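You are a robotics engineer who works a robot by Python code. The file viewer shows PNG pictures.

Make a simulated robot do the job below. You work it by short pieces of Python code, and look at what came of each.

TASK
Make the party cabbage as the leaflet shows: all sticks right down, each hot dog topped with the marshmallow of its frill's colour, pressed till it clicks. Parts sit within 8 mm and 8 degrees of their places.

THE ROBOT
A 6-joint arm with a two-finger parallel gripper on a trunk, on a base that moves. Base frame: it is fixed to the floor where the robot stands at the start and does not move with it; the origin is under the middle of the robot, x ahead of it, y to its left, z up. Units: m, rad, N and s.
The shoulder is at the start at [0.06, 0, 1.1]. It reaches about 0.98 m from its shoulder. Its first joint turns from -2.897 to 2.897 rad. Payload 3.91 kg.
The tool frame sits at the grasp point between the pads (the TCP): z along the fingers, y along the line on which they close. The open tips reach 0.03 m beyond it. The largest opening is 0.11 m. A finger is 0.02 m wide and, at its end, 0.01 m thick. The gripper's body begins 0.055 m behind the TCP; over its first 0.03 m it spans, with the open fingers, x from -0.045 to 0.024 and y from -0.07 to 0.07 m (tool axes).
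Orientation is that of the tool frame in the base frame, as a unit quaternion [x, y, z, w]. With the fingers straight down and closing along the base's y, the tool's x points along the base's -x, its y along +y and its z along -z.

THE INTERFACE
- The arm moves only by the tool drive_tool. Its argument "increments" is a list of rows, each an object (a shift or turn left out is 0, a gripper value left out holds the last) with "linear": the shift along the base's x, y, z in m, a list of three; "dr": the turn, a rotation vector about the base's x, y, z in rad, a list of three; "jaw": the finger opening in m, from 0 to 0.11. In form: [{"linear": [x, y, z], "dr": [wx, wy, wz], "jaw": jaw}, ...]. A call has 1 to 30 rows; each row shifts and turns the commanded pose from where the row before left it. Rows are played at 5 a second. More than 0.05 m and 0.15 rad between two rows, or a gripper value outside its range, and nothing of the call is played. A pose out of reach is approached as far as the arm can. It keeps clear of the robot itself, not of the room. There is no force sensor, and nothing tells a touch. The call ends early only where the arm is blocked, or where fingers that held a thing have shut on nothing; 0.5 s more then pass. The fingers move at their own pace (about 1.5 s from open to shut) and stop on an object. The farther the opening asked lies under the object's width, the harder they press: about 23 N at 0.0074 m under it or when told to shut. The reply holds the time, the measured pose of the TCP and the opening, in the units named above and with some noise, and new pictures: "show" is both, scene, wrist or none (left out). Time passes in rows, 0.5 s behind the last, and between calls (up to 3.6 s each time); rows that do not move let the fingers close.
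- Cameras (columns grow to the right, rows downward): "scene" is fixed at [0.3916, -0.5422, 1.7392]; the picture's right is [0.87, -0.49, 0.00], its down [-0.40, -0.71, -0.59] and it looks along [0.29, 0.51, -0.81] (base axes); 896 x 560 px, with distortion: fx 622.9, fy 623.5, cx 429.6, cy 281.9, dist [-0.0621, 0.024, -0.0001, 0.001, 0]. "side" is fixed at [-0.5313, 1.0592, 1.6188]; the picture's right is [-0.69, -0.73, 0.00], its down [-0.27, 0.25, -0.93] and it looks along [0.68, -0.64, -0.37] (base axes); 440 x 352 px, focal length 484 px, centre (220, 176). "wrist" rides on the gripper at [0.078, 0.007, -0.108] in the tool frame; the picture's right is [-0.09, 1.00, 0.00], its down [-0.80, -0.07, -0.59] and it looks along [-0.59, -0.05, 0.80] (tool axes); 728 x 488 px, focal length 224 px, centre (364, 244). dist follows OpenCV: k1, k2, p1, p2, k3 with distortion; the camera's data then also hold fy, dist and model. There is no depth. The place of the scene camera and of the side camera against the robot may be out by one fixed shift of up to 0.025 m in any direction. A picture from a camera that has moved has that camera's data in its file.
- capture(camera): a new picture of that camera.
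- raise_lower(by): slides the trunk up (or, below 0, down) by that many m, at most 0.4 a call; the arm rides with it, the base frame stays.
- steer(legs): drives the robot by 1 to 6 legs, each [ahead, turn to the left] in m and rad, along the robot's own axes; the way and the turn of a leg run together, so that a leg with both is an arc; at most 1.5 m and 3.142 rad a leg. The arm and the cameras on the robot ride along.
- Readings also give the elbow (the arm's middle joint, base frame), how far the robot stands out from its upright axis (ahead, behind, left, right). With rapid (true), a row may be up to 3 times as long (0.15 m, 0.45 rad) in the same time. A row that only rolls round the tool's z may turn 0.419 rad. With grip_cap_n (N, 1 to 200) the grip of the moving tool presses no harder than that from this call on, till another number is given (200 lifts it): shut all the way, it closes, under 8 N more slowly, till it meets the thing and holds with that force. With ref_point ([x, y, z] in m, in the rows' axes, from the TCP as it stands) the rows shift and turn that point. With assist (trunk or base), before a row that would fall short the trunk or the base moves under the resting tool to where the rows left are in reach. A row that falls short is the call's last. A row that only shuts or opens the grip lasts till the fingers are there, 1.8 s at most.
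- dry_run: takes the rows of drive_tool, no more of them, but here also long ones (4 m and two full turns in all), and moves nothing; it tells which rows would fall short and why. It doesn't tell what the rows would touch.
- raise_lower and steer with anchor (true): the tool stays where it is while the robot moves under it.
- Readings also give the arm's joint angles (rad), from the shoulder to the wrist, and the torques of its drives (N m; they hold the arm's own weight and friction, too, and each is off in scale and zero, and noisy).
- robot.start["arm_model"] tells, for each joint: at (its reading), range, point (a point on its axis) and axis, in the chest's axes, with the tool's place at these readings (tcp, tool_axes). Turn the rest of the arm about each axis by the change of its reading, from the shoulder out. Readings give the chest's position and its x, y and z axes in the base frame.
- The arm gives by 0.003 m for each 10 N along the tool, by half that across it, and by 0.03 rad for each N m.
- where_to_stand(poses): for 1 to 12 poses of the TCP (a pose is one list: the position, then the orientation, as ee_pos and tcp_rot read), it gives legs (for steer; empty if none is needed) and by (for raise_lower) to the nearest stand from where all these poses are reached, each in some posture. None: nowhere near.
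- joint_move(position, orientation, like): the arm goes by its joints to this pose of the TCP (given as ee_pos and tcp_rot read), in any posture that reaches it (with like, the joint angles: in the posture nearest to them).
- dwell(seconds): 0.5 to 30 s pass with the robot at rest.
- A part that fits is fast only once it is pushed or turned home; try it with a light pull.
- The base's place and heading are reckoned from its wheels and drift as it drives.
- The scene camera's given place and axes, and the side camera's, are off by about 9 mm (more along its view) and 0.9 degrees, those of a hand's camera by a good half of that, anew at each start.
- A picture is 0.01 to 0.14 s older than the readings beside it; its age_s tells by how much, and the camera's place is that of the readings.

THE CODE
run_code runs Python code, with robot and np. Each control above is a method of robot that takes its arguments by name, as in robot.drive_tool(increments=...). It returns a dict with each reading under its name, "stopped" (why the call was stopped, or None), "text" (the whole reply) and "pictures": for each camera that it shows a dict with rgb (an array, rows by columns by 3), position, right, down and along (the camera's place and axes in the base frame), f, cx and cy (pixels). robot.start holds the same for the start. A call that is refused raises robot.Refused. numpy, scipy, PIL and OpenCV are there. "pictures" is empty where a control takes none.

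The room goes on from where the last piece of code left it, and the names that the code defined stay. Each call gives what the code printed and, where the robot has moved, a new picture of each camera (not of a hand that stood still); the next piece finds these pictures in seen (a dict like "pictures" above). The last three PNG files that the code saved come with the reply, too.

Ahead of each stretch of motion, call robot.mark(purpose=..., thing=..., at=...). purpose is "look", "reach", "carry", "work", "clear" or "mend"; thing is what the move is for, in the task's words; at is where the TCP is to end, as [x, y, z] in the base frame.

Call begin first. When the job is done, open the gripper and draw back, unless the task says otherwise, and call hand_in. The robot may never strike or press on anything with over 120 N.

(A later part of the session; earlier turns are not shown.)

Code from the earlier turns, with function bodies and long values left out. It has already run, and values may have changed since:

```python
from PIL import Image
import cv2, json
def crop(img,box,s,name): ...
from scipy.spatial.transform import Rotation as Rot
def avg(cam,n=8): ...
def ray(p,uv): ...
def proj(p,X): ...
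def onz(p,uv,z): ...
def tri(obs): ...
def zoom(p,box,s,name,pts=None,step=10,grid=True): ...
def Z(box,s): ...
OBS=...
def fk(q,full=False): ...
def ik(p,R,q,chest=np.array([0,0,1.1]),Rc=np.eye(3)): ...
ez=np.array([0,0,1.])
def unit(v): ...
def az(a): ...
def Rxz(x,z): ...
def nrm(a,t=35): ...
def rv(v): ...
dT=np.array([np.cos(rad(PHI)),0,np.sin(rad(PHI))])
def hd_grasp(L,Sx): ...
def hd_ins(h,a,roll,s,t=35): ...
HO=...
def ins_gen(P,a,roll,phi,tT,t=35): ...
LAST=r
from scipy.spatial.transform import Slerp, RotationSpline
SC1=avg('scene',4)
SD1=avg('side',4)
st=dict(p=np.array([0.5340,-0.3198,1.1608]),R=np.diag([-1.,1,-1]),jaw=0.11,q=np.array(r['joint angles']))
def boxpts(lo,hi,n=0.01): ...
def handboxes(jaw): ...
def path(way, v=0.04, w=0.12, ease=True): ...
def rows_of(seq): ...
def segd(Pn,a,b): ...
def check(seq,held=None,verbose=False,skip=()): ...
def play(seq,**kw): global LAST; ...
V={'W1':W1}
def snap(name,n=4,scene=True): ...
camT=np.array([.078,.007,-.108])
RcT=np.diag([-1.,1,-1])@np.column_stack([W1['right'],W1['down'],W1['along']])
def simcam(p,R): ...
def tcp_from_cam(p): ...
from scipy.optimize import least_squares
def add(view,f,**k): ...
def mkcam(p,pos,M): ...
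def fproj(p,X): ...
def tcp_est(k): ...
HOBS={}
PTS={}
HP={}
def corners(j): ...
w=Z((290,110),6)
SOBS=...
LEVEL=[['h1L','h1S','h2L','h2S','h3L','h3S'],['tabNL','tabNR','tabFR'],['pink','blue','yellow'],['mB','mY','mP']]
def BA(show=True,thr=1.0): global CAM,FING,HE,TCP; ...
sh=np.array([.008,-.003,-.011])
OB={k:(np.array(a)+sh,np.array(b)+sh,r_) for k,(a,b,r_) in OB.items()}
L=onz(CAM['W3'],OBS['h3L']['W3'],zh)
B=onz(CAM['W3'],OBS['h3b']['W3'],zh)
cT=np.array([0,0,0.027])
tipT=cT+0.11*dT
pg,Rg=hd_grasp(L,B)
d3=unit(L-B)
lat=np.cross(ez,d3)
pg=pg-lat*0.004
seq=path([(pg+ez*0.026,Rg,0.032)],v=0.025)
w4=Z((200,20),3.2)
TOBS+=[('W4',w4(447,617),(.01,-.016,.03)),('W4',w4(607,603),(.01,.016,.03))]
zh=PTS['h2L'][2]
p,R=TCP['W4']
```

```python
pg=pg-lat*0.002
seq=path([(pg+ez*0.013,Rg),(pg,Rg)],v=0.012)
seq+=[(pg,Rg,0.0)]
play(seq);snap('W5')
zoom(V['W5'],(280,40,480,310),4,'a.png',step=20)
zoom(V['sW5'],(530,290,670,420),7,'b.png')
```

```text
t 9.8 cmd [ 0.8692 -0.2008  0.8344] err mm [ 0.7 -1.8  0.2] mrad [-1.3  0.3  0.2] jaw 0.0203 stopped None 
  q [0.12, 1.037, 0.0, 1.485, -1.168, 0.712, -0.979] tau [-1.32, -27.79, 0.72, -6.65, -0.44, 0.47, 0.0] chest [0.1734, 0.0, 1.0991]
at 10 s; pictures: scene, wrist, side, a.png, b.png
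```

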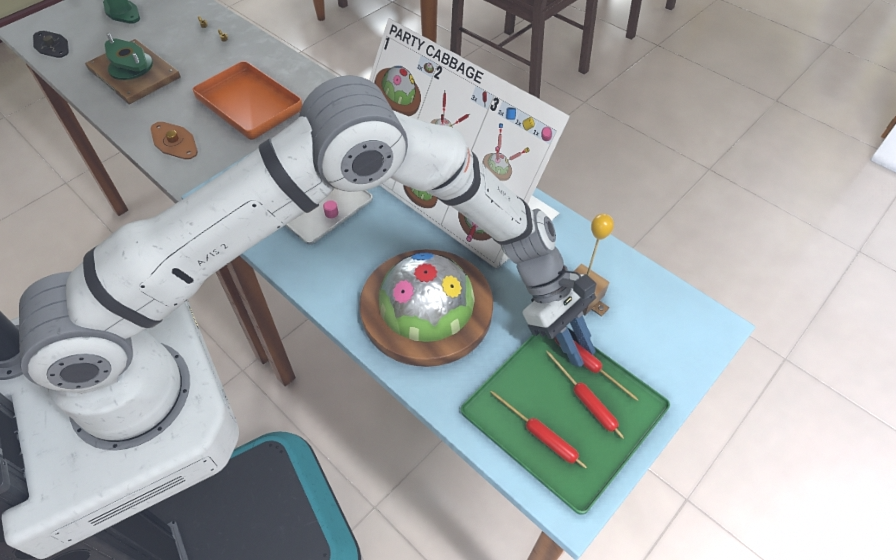

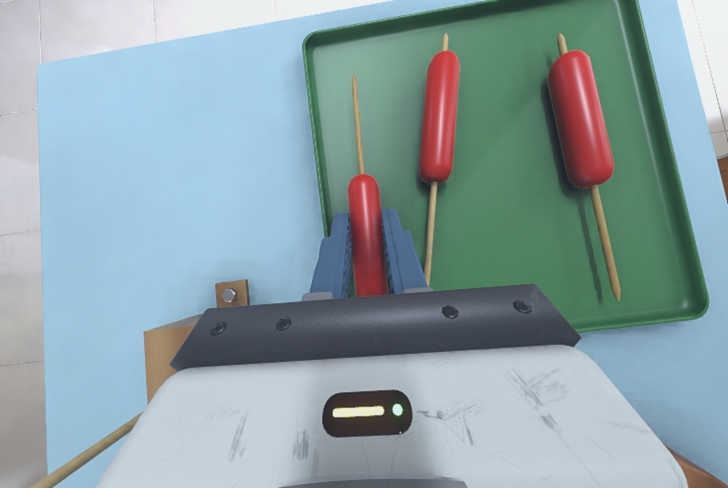

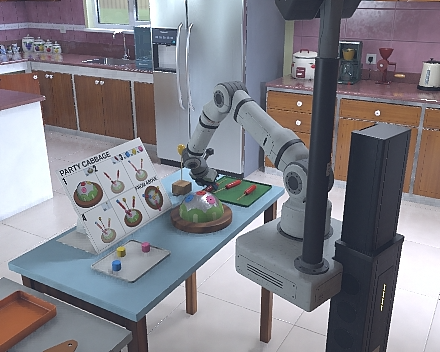

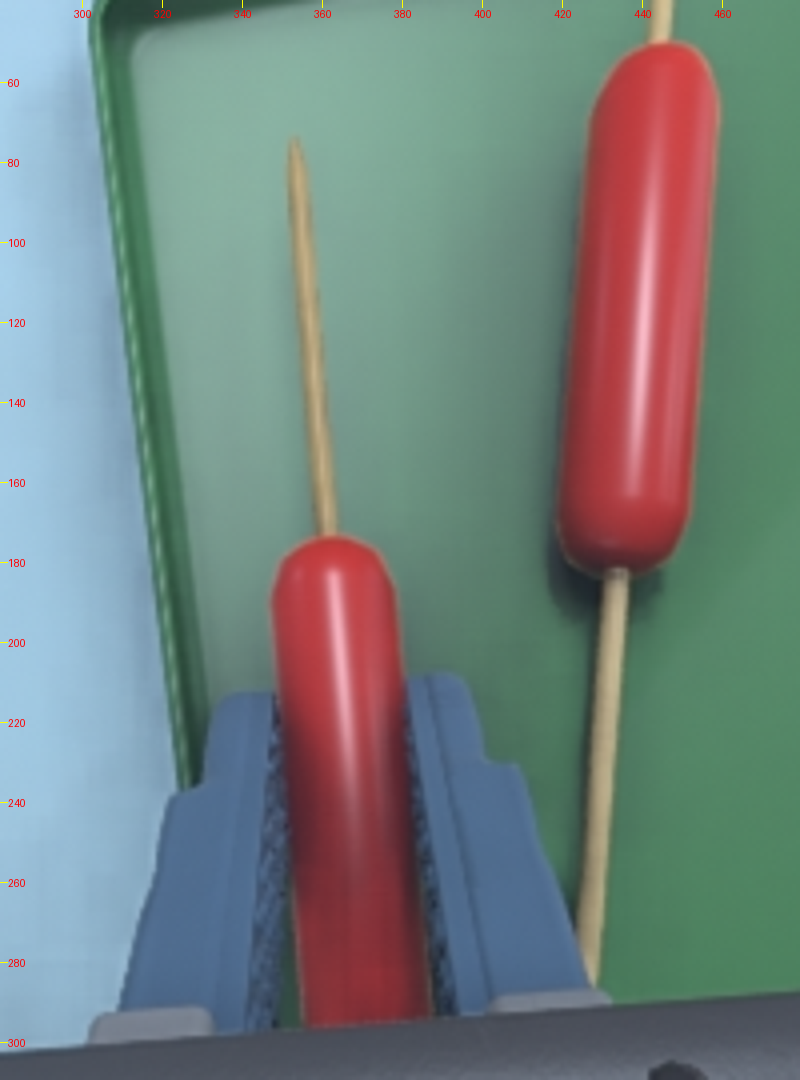

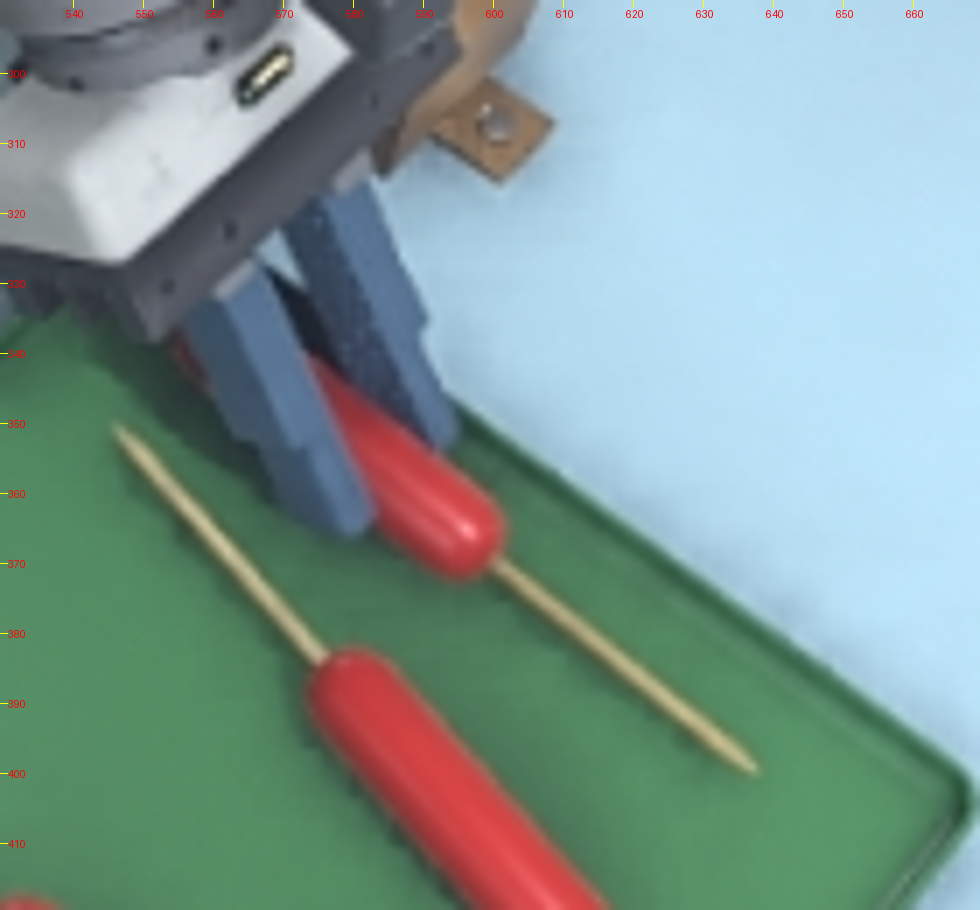

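```python
def holes():
    c=np.mean([PTS[k] for k in ('pink','blue','yellow')],0)
    for k in ('pink','blue','yellow'):
        d=PTS[k]-PTS['red'];rr=np.hypot(*d[:2]);a=np.degrees(np.arctan2(d[1],d[0]))%360
        print(k,PTS[k],'r',rr.round(4),'az',a.round(1),'dz',d[2].round(4),'tilt if on sphere',np.degrees(2*np.arctan(-d[2]/rr)).round(1));HO[k]=(PTS[k],a)
    print(c-PTS['red'])
holes()
held=(tipT,tipT-dT*0.183,0.003)
pI,RI=hd_ins(PTS['blue'],68,0,0.04)
sl=Slerp([0,1],Rot.from_matrix([Rg,RI]))
way=[(pg+ez*0.06-lat*0.012,Rg),(np.array([0.80,-0.10,1.02]),sl(0.35).as_matrix()),(np.array([0.765,0.045,1.06]),sl(0.8).as_matrix()),(pI,RI)]
seq=path(way);check(seq,held)
for i,(p,R,j) in enumerate(seq): print(i,p.round(3),(p+R@tipT).round(3),proj(simcam(p,R),PTS['red']).round(),proj(simcam(p,R),PTS['blue']).round())
```

```text
pink [ 0.6562 -0.0083  0.8925] r 0.0457 az 188.1 dz -0.0142 tilt if on sphere 34.5
blue [0.7186 0.0399 0.8924] r 0.045 az 67.7 dz -0.0143 tilt if on sphere 35.2
yellow [ 0.7297 -0.0383  0.8924] r 0.0461 az 307.8 dz -0.0143 tilt if on sphere 34.3
[ 0.     -0.0004 -0.0142]
n 14 qend [-0.13  0.41  0.    1.87  0.33  0.76 -1.29] max dq [0.03 0.09 0.   0.04 0.16 0.05 0.09]
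{'balloon': (0.04, 'body', 1), 'bstick': (0.047, 'body', 0), 'block': (0.037, 'body', 0), 'cabbage': (0.036, 'held', 12), 'table': (0.024, 'fL', 0)}
0 [ 0.867 -0.203  0.851] [ 0.898 -0.326  0.83 ] [ 853. 1118.] [ 686. 1076.]
1 [ 0.861 -0.204  0.881] [ 0.892 -0.327  0.861] [669. 813.] [577. 824.]
2 [ 0.851 -0.2    0.916] [ 0.878 -0.323  0.889] [568. 613.] [513. 634.]
3 [ 0.838 -0.182  0.949] [ 0.86  -0.304  0.914] [517. 481.] [480. 503.]
4 [ 0.823 -0.155  0.98 ] [ 0.84  -0.275  0.935] [489. 395.] [462. 417.]
5 [ 0.809 -0.124  1.006] [ 0.821 -0.24   0.952] [472. 333.] [450. 356.]
6 [ 0.798 -0.094  1.023] [ 0.804 -0.207  0.959] [462. 287.] [443. 311.]
7 [ 0.789 -0.064  1.036] [ 0.79  -0.169  0.962] [456. 242.] [439. 268.]
8 [ 0.782 -0.031  1.048] [ 0.776 -0.128  0.963] [448. 196.] [433. 226.]
9 [0.774 0.004 1.056] [ 0.764 -0.084  0.962] [438. 146.] [424. 183.]
10 [0.766 0.039 1.06 ] [ 0.752 -0.038  0.958] [422.  90.] [411. 137.]
11 [0.758 0.074 1.056] [0.74  0.008 0.946] [396.  20.] [390.  87.]
12 [0.751 0.101 1.047] [0.731 0.044 0.932] [362. -52.] [366.  42.]
13 [0.748 0.113 1.041] [0.727 0.061 0.925] [338. -97.] [350.  17.]
at 10 s; pictures: none, as the robot has not moved
```

```python
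pF,_=hd_ins(PTS['blue'],68,0,-0.045)
robot.mark(purpose='carry',thing='hot dog',at=[float(x) for x in pF])
s9=seq[9]
play(path(way[:2]+[(s9[0],s9[1])]));snap('W6')
zoom(V['W6'],(320,40,560,260),5,'a.png',step=20)
u=fproj(CAM['SC'],st['p']+st['R']@tipT).astype(int);box=(u[0]-70,u[1]-90,u[0]+50,u[1]+50);print(box)
zoom(V['sW6'],box,8,'b.png')
zoom(V['dW6'],(140,120,240,230),9,'c.png')
```

```text
t 12.5 cmd [0.7741 0.0044 1.0561] err mm [-0.   0.2 -1.1] mrad [-3.8  2.7  5.1] jaw 0.0202 stopped None 
  q [-0.03, 0.447, 0.0, 1.744, -0.075, 0.897, -1.311] tau [-1.12, -20.19, 0.72, -7.81, 0.06, -0.1, -0.06] chest [0.1733, 0.0, 1.0991]
(np.int64(417), np.int64(180), np.int64(537), np.int64(320))
at 12 s; pictures: scene, wrist, side, a.png, b.png, c.png
```

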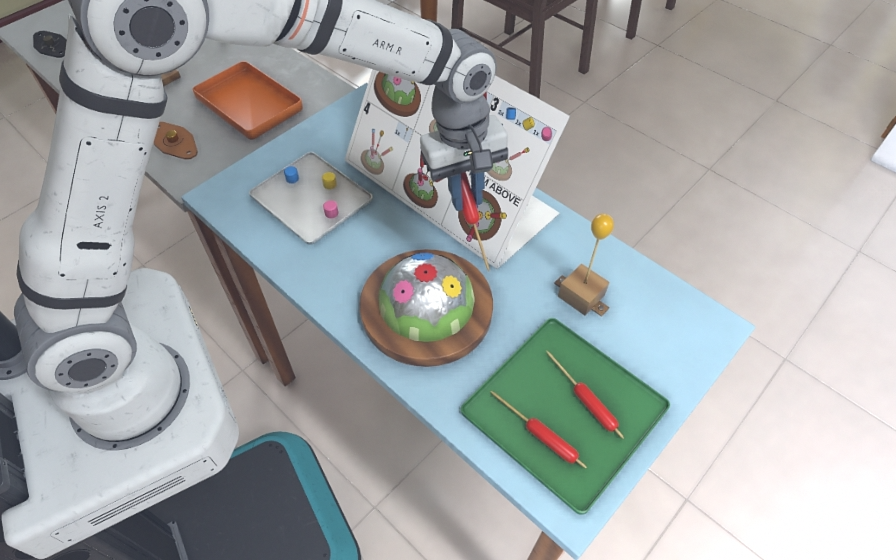

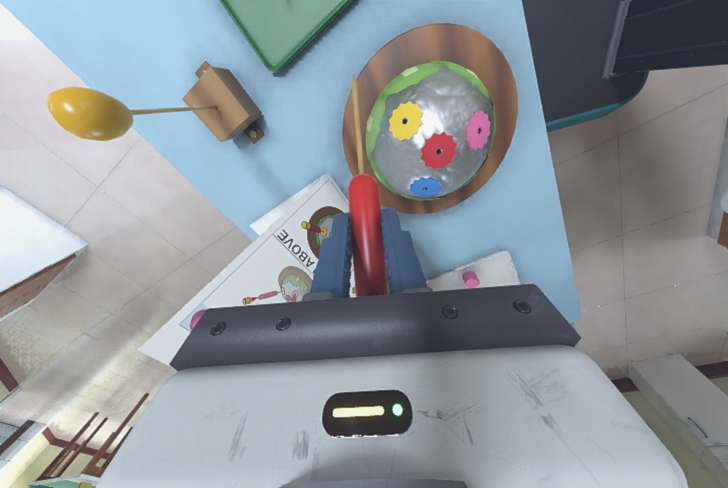

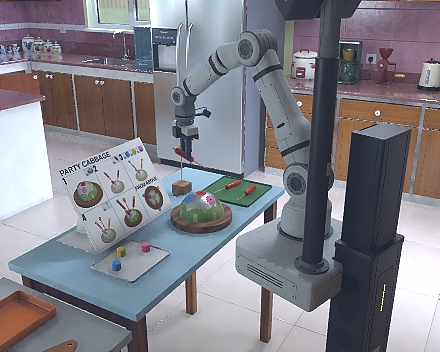

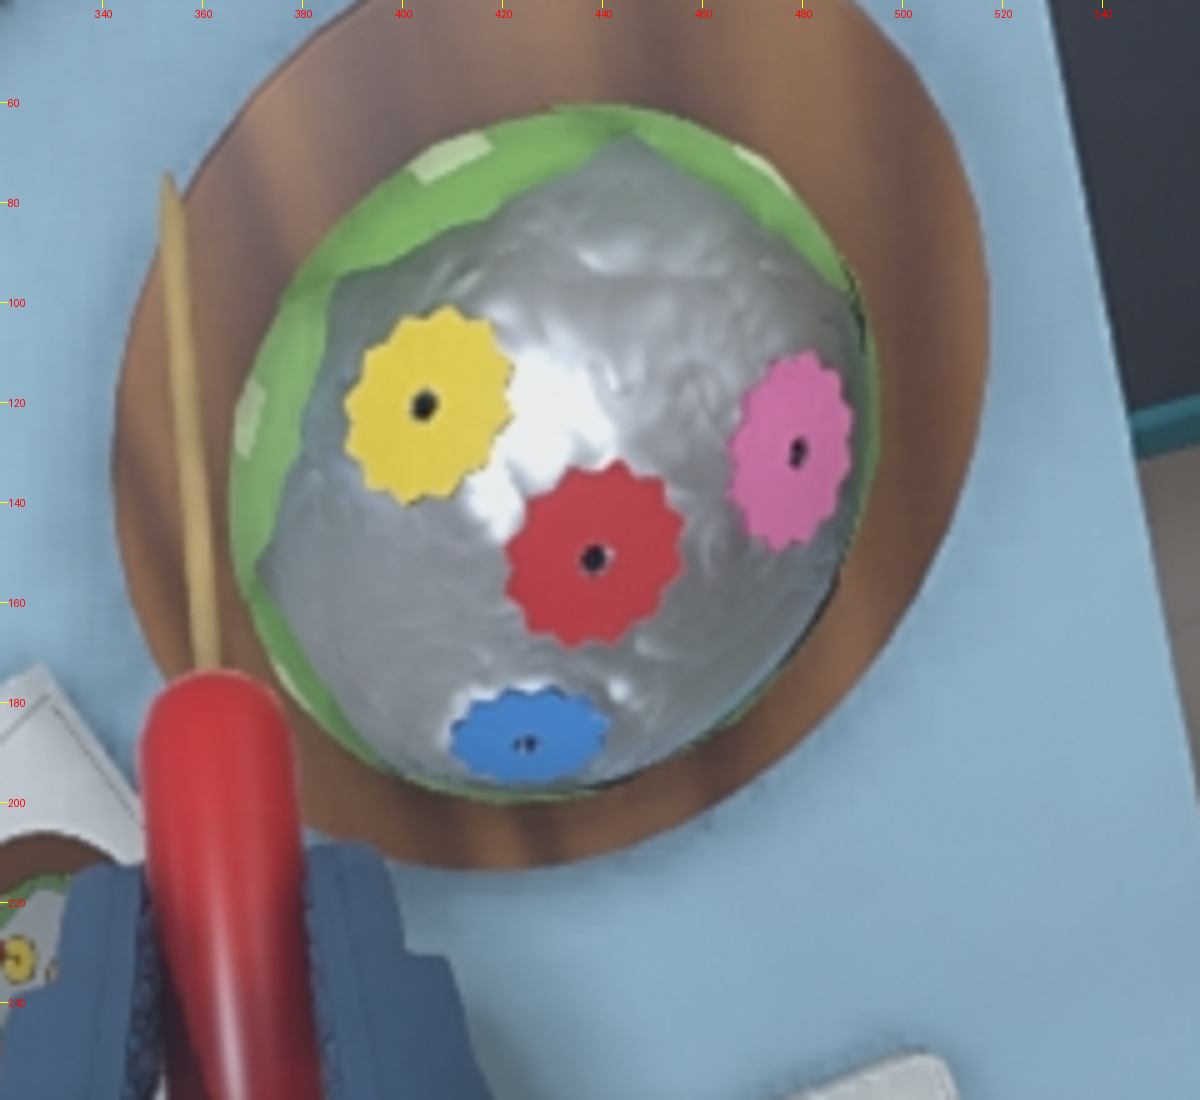

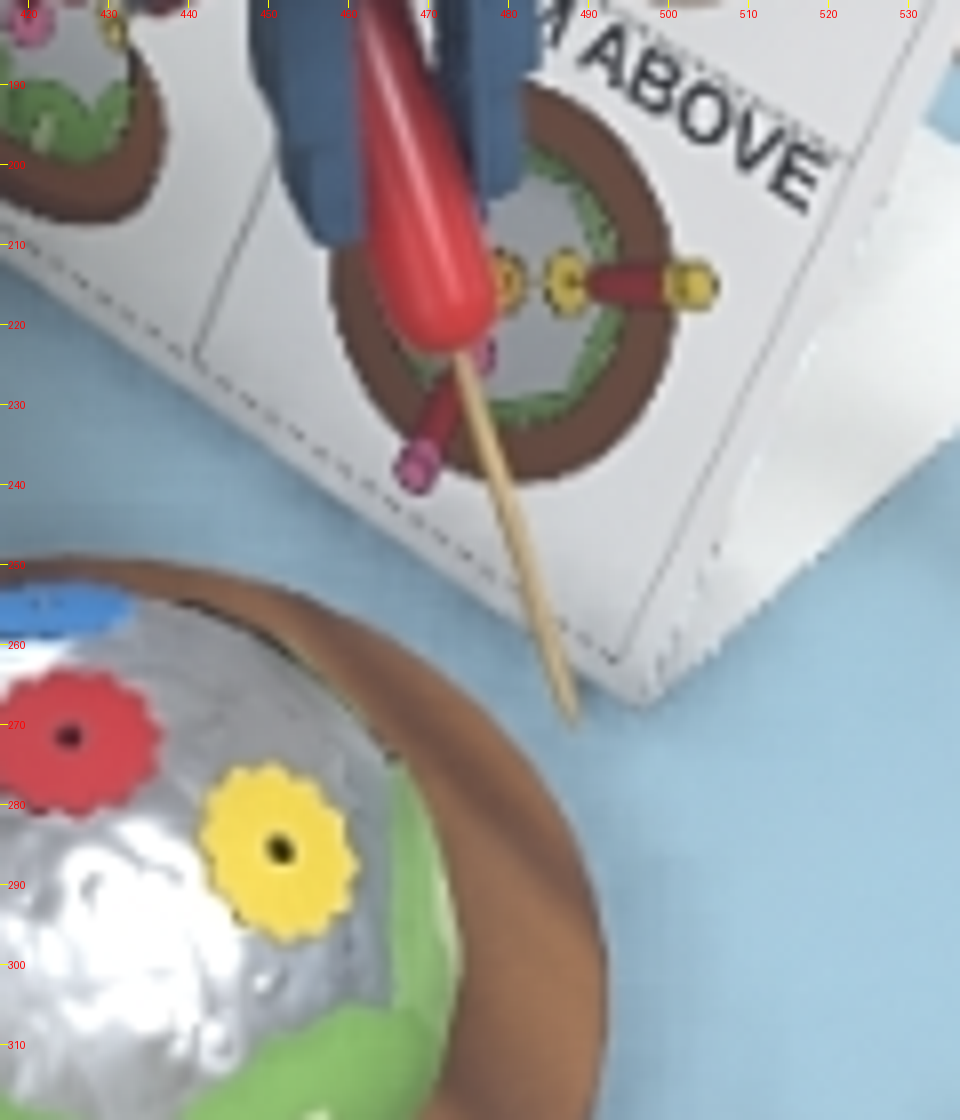

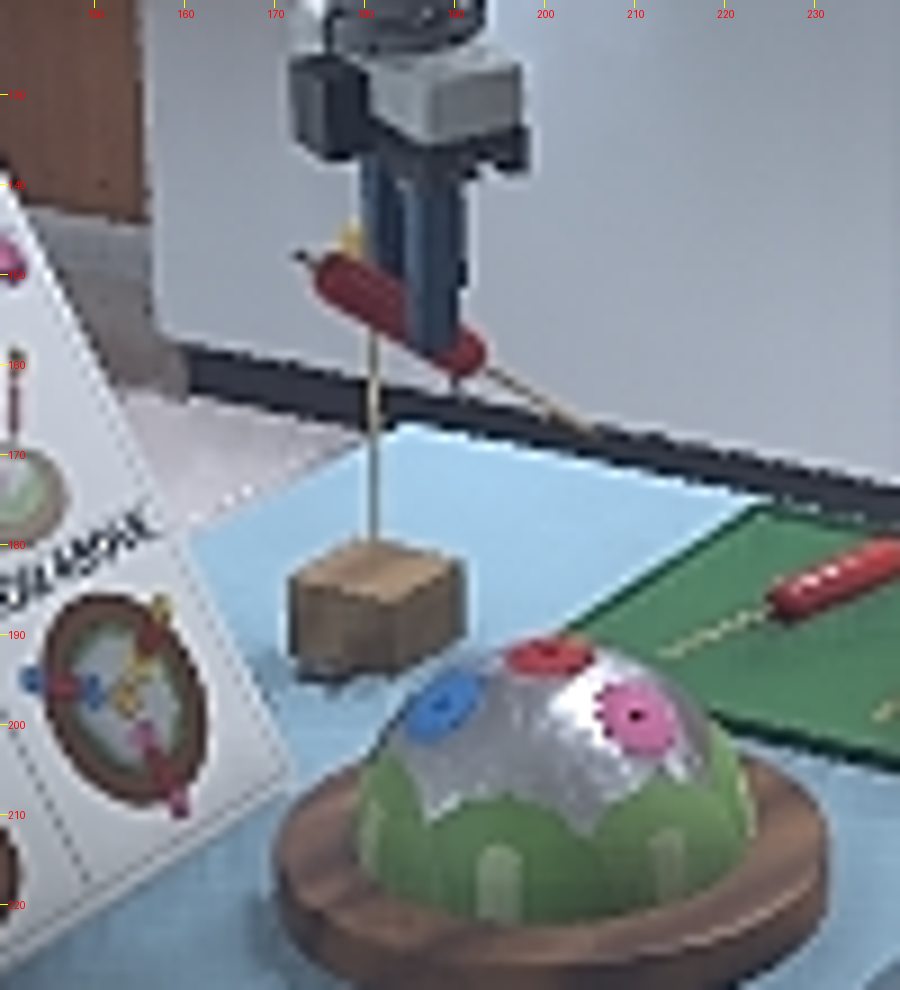

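```python
w6=Z((320,40),5)
add('W6',w6,yellow=(424,405),red=(595,557),pink=(798,452),blue=(526,743))
add('W6',None,bhole=(215.5,107.3))
w5=Z((280,40),4)
add('W5',w5,h2a=(616,570)); add('W5',None,tabFR=(37.3,63.5))
HOBS['t3']=[('W','W5',w5(295,135)),('W','W6',w6(168,170)),('SC','W5',Z((530,290),7)(761,772)),('SC','W6',Z((417,180),8)(577,729)),('SD','W6',Z((140,120),9)(603,439))]
HOBS['a3']=[('W','W6',w6(206,670)),('SC','W5',Z((530,290),7)(495,563)),('SC','W6',Z((417,180),8)(459,350)),('SD','W6',Z((140,120),9)(483,367))]
HP['a3']=tipT-dT*.075
BA(['red','pink','blue','yellow','t3','a3','bhole'])
holes()
print(tipT,unit(HP['t3']-HP['a3']),dT,np.linalg.norm(HP['t3']-HP['a3']))
def rectify(cam,img,c,n,half=0.026,N=312,e1=None):
    e1=unit(np.cross(ez,n)) if abs(n[2])<.99 else np.array([0,1.,0]);e2=np.cross(e1,n)
    g=(np.arange(N)+.5-N/2)/(N/2)*half;X=c+g[None,:,None]*e1+g[:,None,None]*e2
    uv=fproj(cam,X).astype(np.float32);return cv2.remap(img,uv[...,0],uv[...,1],cv2.INTER_CUBIC),e1,e2
NN={'pink':nrm(188),'blue':nrm(68),'yellow':nrm(308),'red':ez}
def frills(views,name='a.png',keys=('pink','blue','yellow','red')):
    rows=[]
    for v in views:
        row=[]
        for k in keys:
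            im,_,_=rectify(CAM['SC' if v[0]=='s' else v],V[v]['rgb'],PTS[k],NN[k]);im=im.copy()
            for r_ in(0.003,0.021): cv2.circle(im,(311,311),int(r_*12000),(0,255,255),1,cv2.LINE_AA,1)
            row.append(im)
        rows.append(np.hstack(row))
    Image.fromarray(np.vstack(rows)).save(name)
frills(['SC','W1','W6'])
```

```text
rms 0.4 he [  2.2  -2.2   3.3 -12.6   2.2   9.4] +- [0.5 0.4 1.  1.8 1.9 1.9] 
sc [ 24.6   6.7 -33.5   8.7   4.6  -1.8] sd [  9.1  -5.3 -10.    0.1   0.8   1.5] fing [-0.0001 -0.0012 -0.4501 -0.3769]
[('h1b', 'SC', [1.1, 0.3]), ('fing0', 'W2', [0.4, 1.0]), ('fing0', 'W2', [-0.3, 2.2]), ('fing0', 'W3', [1.3, -2.8]), ('fing0', 'W3', [-1.1, -1.1]), ('fing0', 'W4', [1.2, 0.4]), ('fing0', 'W4', [-1.0, 0.2])]
red [ 0.7014 -0.0006  0.9075] [0.6 0.7 1.4]
pink [ 0.6561 -0.0068  0.8931] [0.6 0.7 1.4]
blue [0.719  0.042  0.8928] [0.7 0.8 1.4]
yellow [ 0.7298 -0.0368  0.8929] [0.6 0.7 1.4]
bhole [ 0.9542 -0.1107  0.8394] [1.4 0.9 2.1]
t3 [0.0841 0.0003 0.096 ] [0.5 0.4 1.4]
a3 [ 0.0279 -0.0002  0.0486] [0.7 0.4 1.5]
{'W3': [-0.1, -0.1, -0.2, 0.5, -0.8, 0.2], 'W4': [-0.1, -0.1, 0.5, -0.3, -0.1, -1.1], 'W5': [0.0, 0.3, -0.5, 0.4, 1.2, 1.4], 'W6': [0.2, -0.4, 0.2, -0.9, -0.5, 0.4]}
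pink [ 0.6561 -0.0068  0.8931] r 0.0457 az 187.8 dz -0.0144 tilt if on sphere 35.1
blue [0.719  0.042  0.8928] r 0.0461 az 67.6 dz -0.0147 tilt if on sphere 35.3
yellow [ 0.7298 -0.0368  0.8929] r 0.046 az 308.1 dz -0.0146 tilt if on sphere 35.3
[ 0.0002  0.0001 -0.0146]
[0.0843 0.     0.0977] [0.7643 0.007  0.6448] [0.766  0.     0.6428] 0.07349725779589954
at 12 s; pictures: a.png
```

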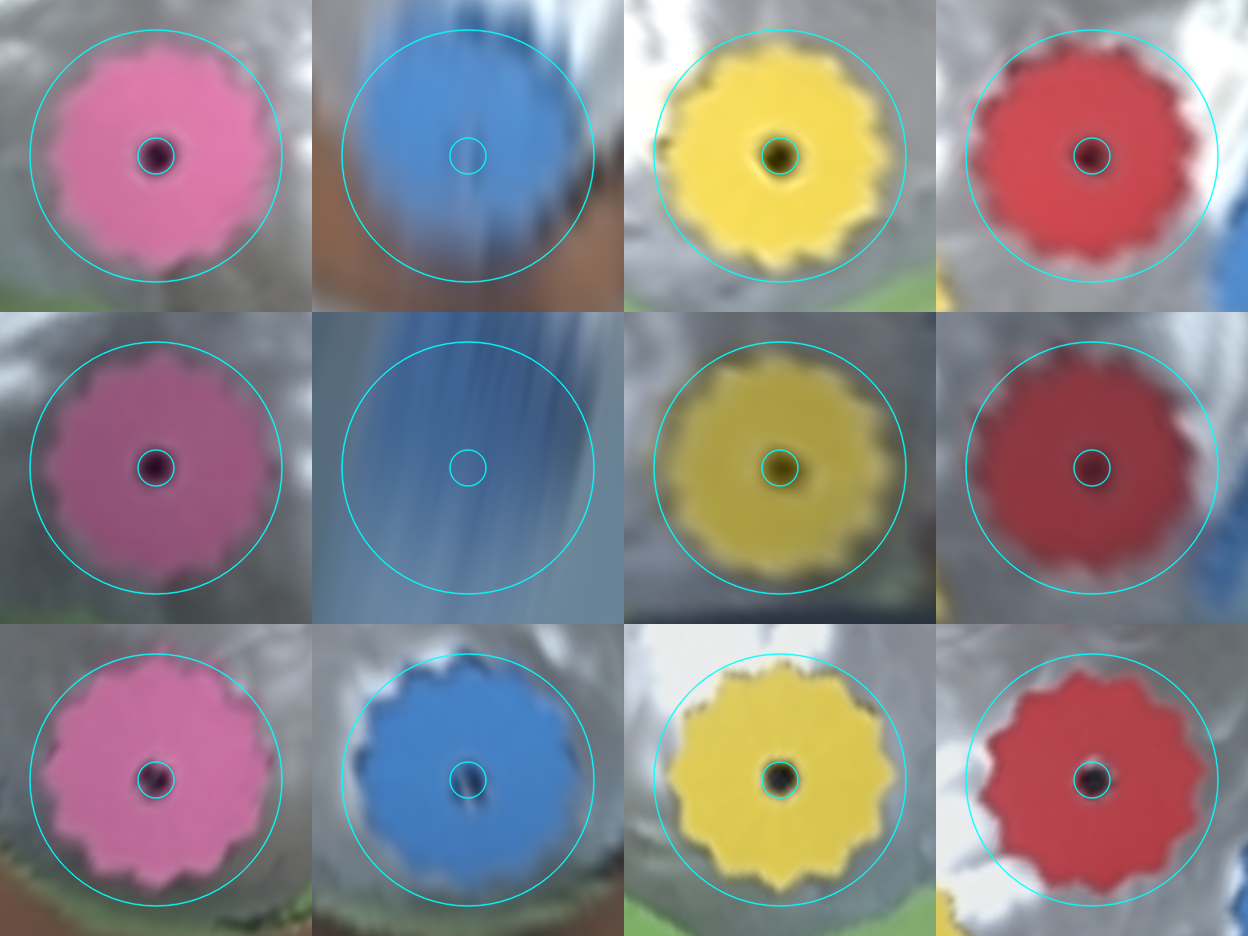

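```python
tipT=HP['t3'].copy()
pI,RI=hd_ins(PTS['blue'],67.8,0,0.04);pJ,_=hd_ins(PTS['blue'],67.8,0,0.015)
seq=path([(pI,RI),(pJ,RI)],v=0.025);check(seq,(tipT,tipT-dT*.183,.003))
play(seq);snap('W7')
zoom(V['W7'],(300,0,410,110),9,'a.png')
zoom(V['sW7'],(385,200,465,300),10,'b.png')
zoom(V['dW7'],(150,150,230,220),12,'c.png')
```

```text
n 8 qend [-0.11  0.43  0.    1.91  0.36  0.71 -1.34] max dq [0.04 0.01 0.   0.04 0.09 0.04 0.04]
{'cabbage': (0.013, 'held', 7)}
t 14.4 cmd [0.7438 0.1021 1.0196] err mm [-0.6 -0.6 -1.1] mrad [ 3.8 -1.4 -0. ] jaw 0.0202 stopped None 
  q [-0.106, 0.429, 0.0, 1.913, 0.363, 0.705, -1.344] tau [-1.21, -19.15, 0.71, -7.5, 0.19, 0.0, 0.02] chest [0.1734, 0.0, 1.0991]
at 14 s; pictures: scene, wrist, side, a.png, b.png, c.png
```

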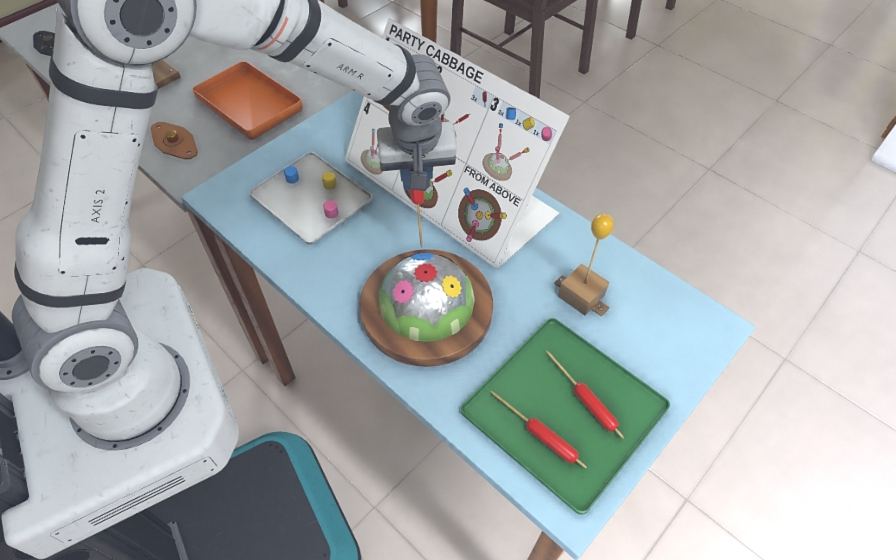

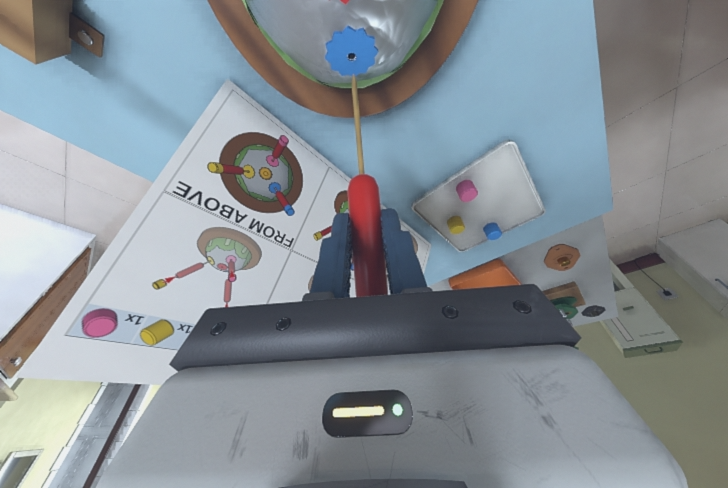

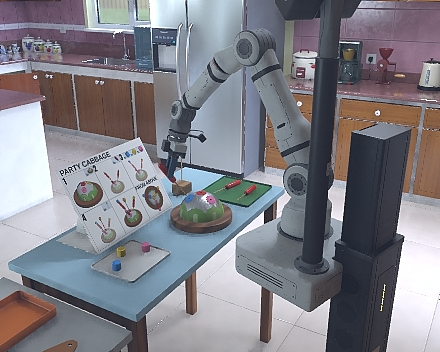

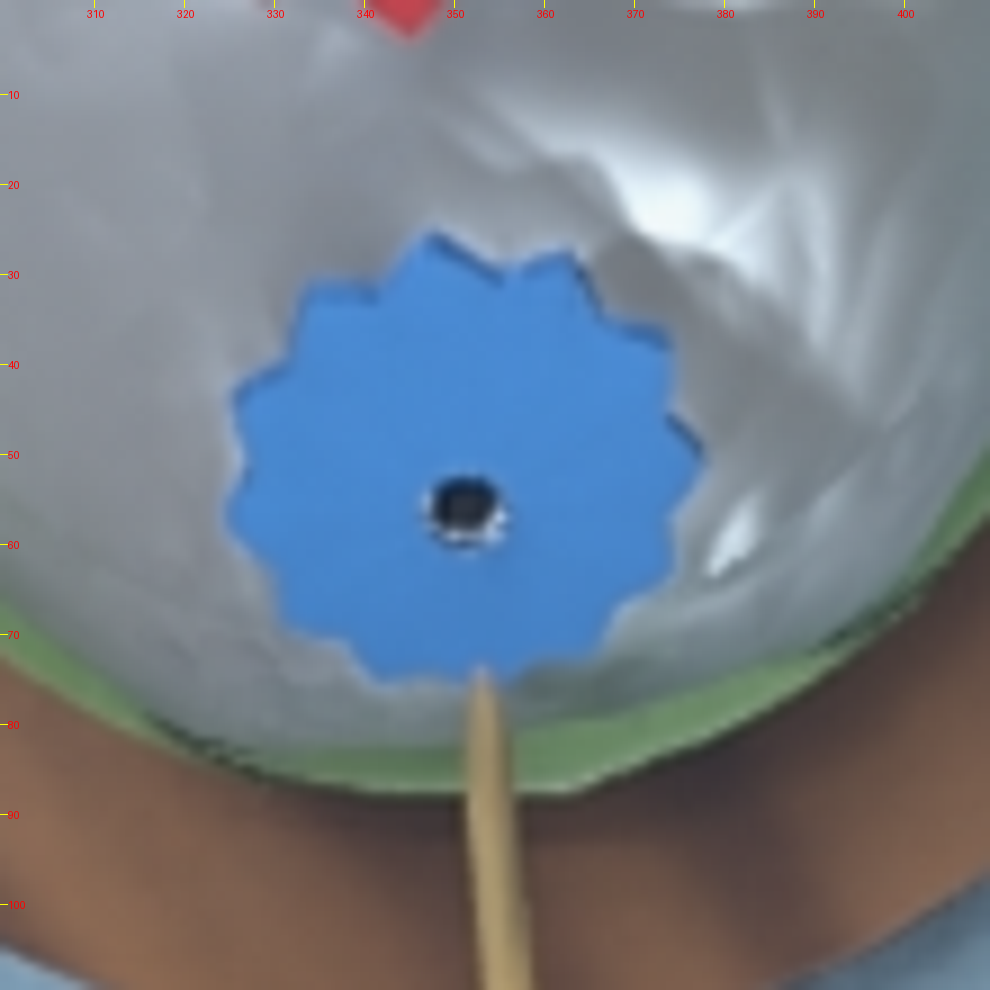

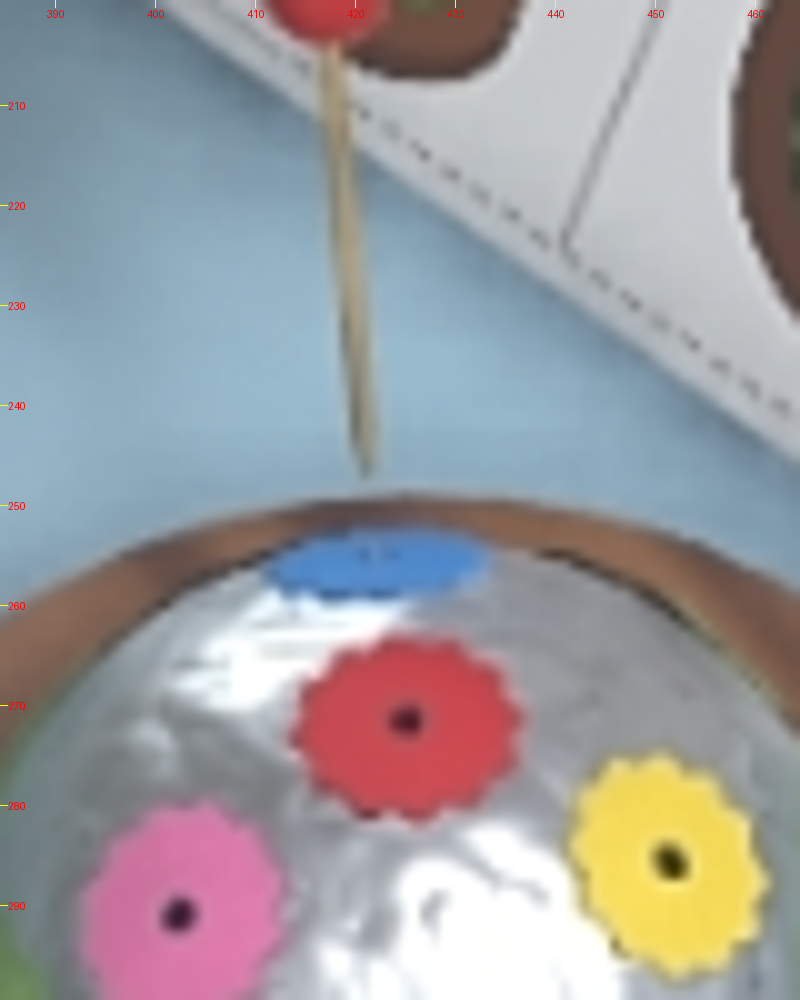

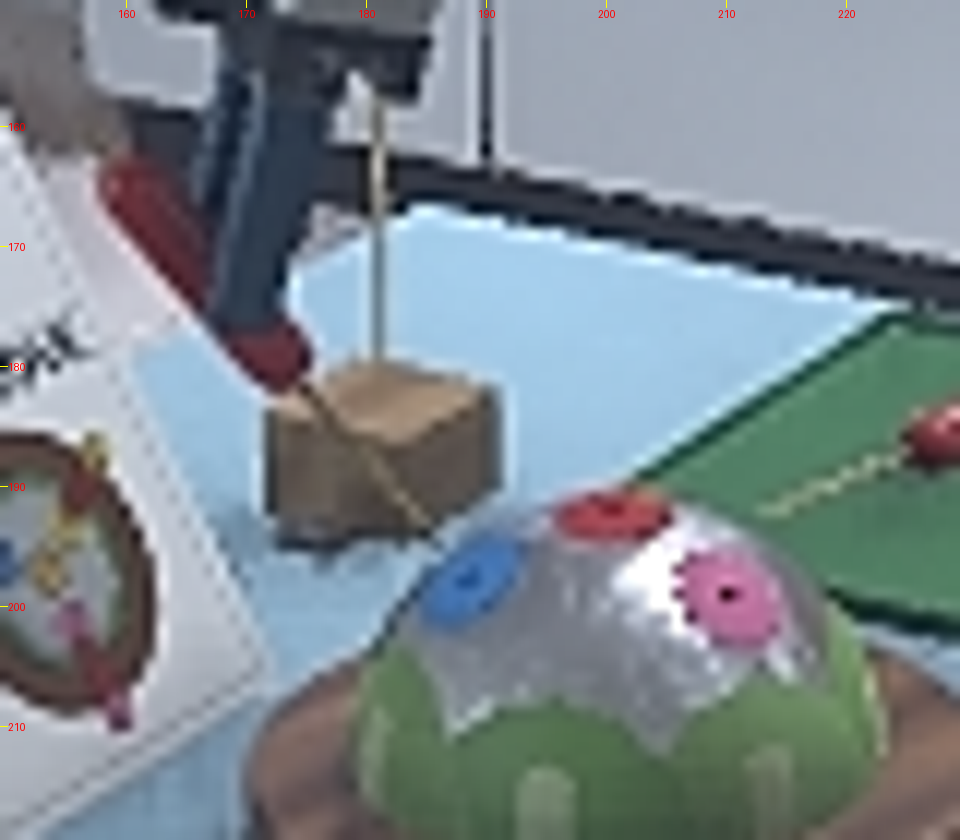

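```python
w7=Z((300,0),9)
add('W7',w7,blue=(465,511))
HOBS['t3']+=[('W','W7',w7(481,664)),('SC','W7',Z((385,200),10)(367,481)),('SD','W7',Z((150,150),12)(432,539))]
HOBS['a3']+=[('SC','W7',Z((385,200),10)(332,44)),('SD','W7',Z((150,150),12)(301,384))]
BA(['red','pink','blue','yellow','t3','a3'])
def offs(view,hole,tT):
    p,R=TCP[view];n=NN[hole];e=PTS[hole]-(p+R@tT);s=-e@n;e=e+s*n;print('gap',s.round(4),'lateral mm',(e*1e3).round(2),'tool y',(e@R[:,1]*1e3).round(2));return s,e
s,e=offs('W7','blue',HP['t3'])
zoom(V['W7'],(60,110,340,360),4.5,'a.png',step=20)
zoom(V['W7'],(400,130,560,260),7,'b.png',step=10)
```

```text
rms 0.4 he [  2.3  -2.2   2.9 -12.9   2.2   9.7] +- [0.5 0.4 0.9 1.8 1.9 1.6] 
sc [ 24.6   6.5 -32.9   9.2   4.8  -2. ] sd [  9.   -3.9 -10.3   0.1   0.2   0.8] fing [-0.0001 -0.0016 -0.4564 -0.4054]
[('h1b', 'SC', [1.1, 0.2]), ('fing0', 'W2', [0.5, 1.1]), ('fing0', 'W2', [-0.4, 2.3]), ('fing0', 'W3', [1.4, -2.7]), ('fing0', 'W3', [-1.1, -1.0]), ('fing0', 'W4', [1.2, 0.4]), ('fing0', 'W4', [-1.0, 0.2])]
red [ 0.7015 -0.0002  0.9077] [0.5 0.6 1.3]
pink [ 0.6562 -0.0064  0.8933] [0.5 0.6 1.3]
blue [0.7192 0.0426 0.893 ] [0.5 0.6 1.3]
yellow [ 0.7299 -0.0364  0.8931] [0.5 0.6 1.3]
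t3 [0.0842 0.0003 0.0955] [0.4 0.3 1.3]
a3 [ 0.0279 -0.0002  0.0484] [0.6 0.4 1.4]
{'W4': [-0.1, -0.1, 0.4, -0.3, -0.1, -1.1], 'W5': [0.1, 0.3, -0.5, 0.4, 1.2, 1.4], 'W6': [0.4, -0.1, 0.2, -0.5, -0.7, 0.2], 'W7': [-0.2, -0.4, 0.0, -0.3, 0.2, -0.0]}
gap 0.0135 lateral mm [ 0.37  0.33 -0.31] tool y -0.22
at 14 s; pictures: a.png, b.png
```

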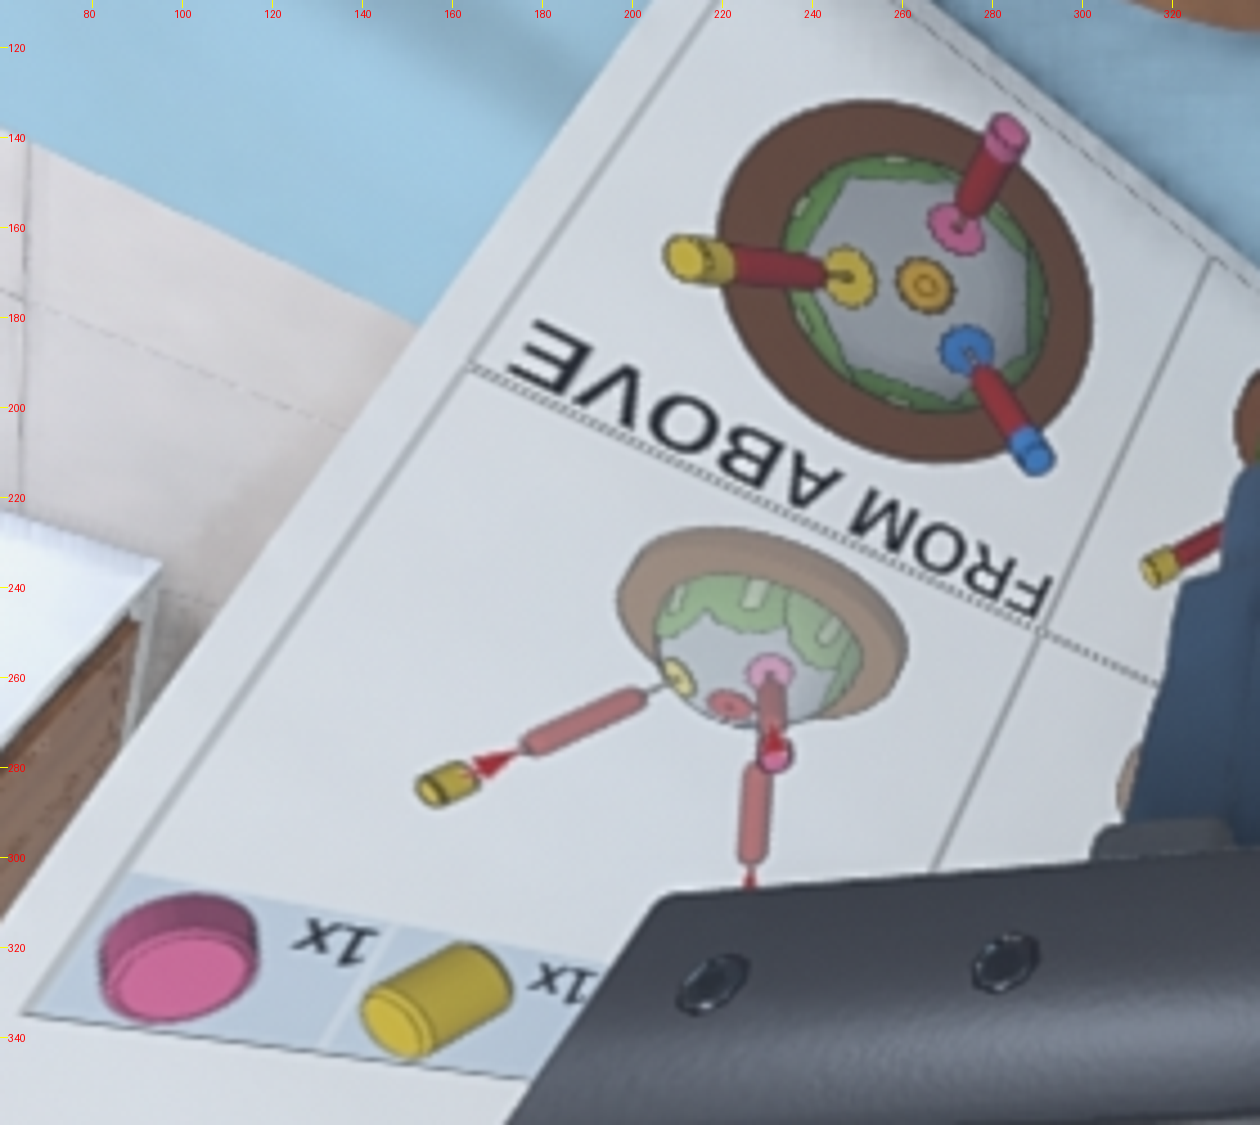

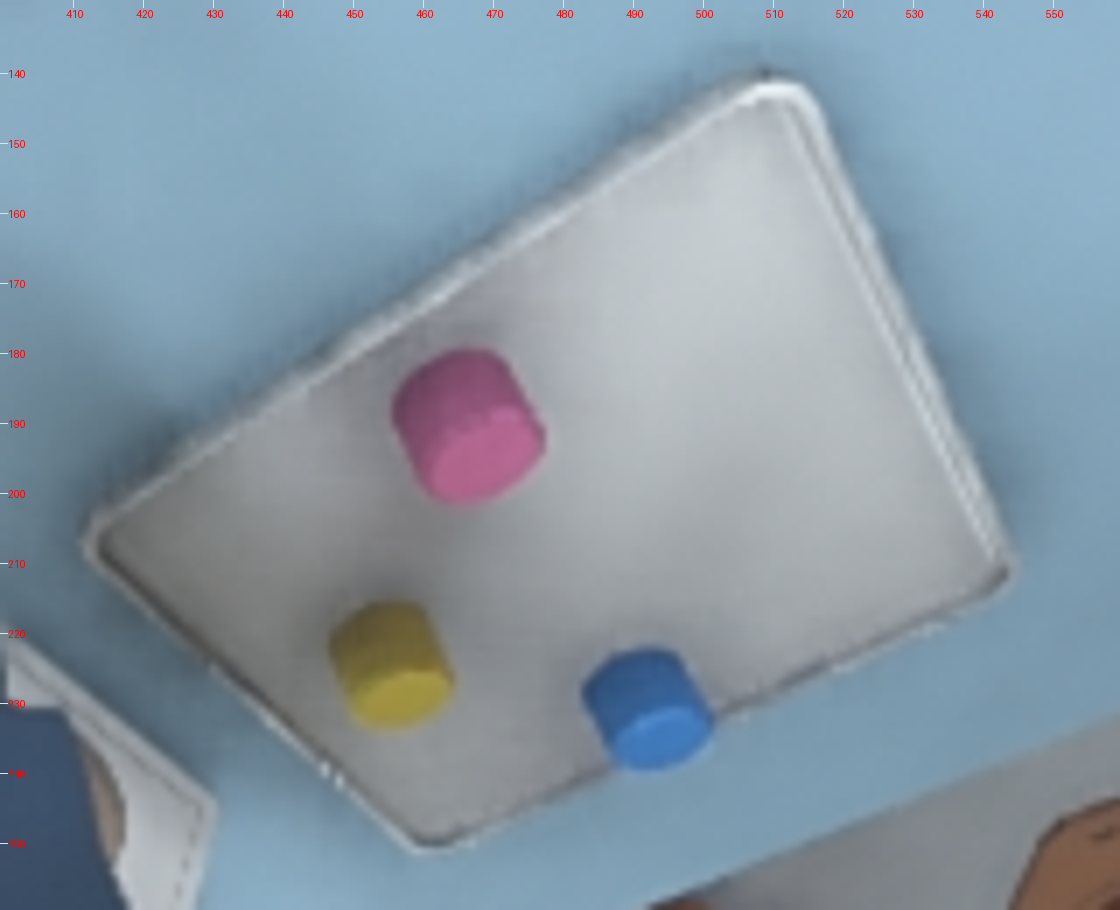

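```python
w=Z((400,130),7);add('W7',w,mP=(482,456),mY=(400,698),mB=(658,738))
def saus(p):
    im=p['rgb'].astype(float);red=(im[...,0]-im[...,1])/(im[...,0]+im[...,1]+1)
    prof=red[150:215,359:364].mean(1);th=(prof[:5].mean()+prof.max())/2;i=np.argmax(prof>th)
    v=150+i-1+(th-prof[i-1])/(prof[i]-prof[i-1])
    row=red[int(v)+18:int(v)+23,335:395].mean(0);m=np.where(row>0.25)[0]
    return round(v,2),(335+m[0],335+m[-1])
def force(r,r0):
    q=np.array(r['joint angles']);pc,R,pts,axs=fk(q,True);J=np.cross(axs,pc-pts);idx=[0,1,3,4,5]
    dt=np.array(r['joint torques'])-np.array(r0['joint torques']);wt=np.array([1,1,1.5,4,4])
    return np.linalg.lstsq(J[idx]*wt[:,None],dt[idx]*wt,rcond=None)[0]
def line(p1,step,R=None,jaw=None):
    p0=st['p'];n=max(1,int(np.ceil(np.linalg.norm(p1-p0)/step-1e-6)))
    return [(p0+(p1-p0)*(i+1)/n,st['R'] if R is None else R,st['jaw'] if jaw is None else jaw) for i in range(n)]
n=NN['blue'];p0=st['p']+e-n*s   # commanded TCP with the tip at the mouth
r0=LAST
seq=[(p0+n*d,RI,0.0) for d in (0.008,0.004,0.0,-0.004,-0.009,-0.015)]
r=play(seq);snap('W8',2)
print(saus(V['W7']),saus(V['W8']),force(r,r0))
zoom(V['W8'],(280,40,440,240),5,'a.png')
```

```text
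t 16.1 cmd [0.7381 0.0872 0.9959] err mm [ 0.8  1.  -0. ] mrad [-2.8  1.3 -0. ] jaw 0.0202 stopped None 
  q [-0.08, 0.456, 0.0, 1.946, 0.386, 0.656, -1.4] tau [-0.94, -19.19, 0.58, -7.09, 0.44, -0.01, -0.09] chest [0.1732, -0.0001, 1.0991]
(np.float64(174.34), (np.int64(348), np.int64(377))) (np.float64(174.25), (np.int64(349), np.int64(377))) [-0.0465  0.6191 -0.334 ]
at 16 s; pictures: scene, wrist, side, a.png
```

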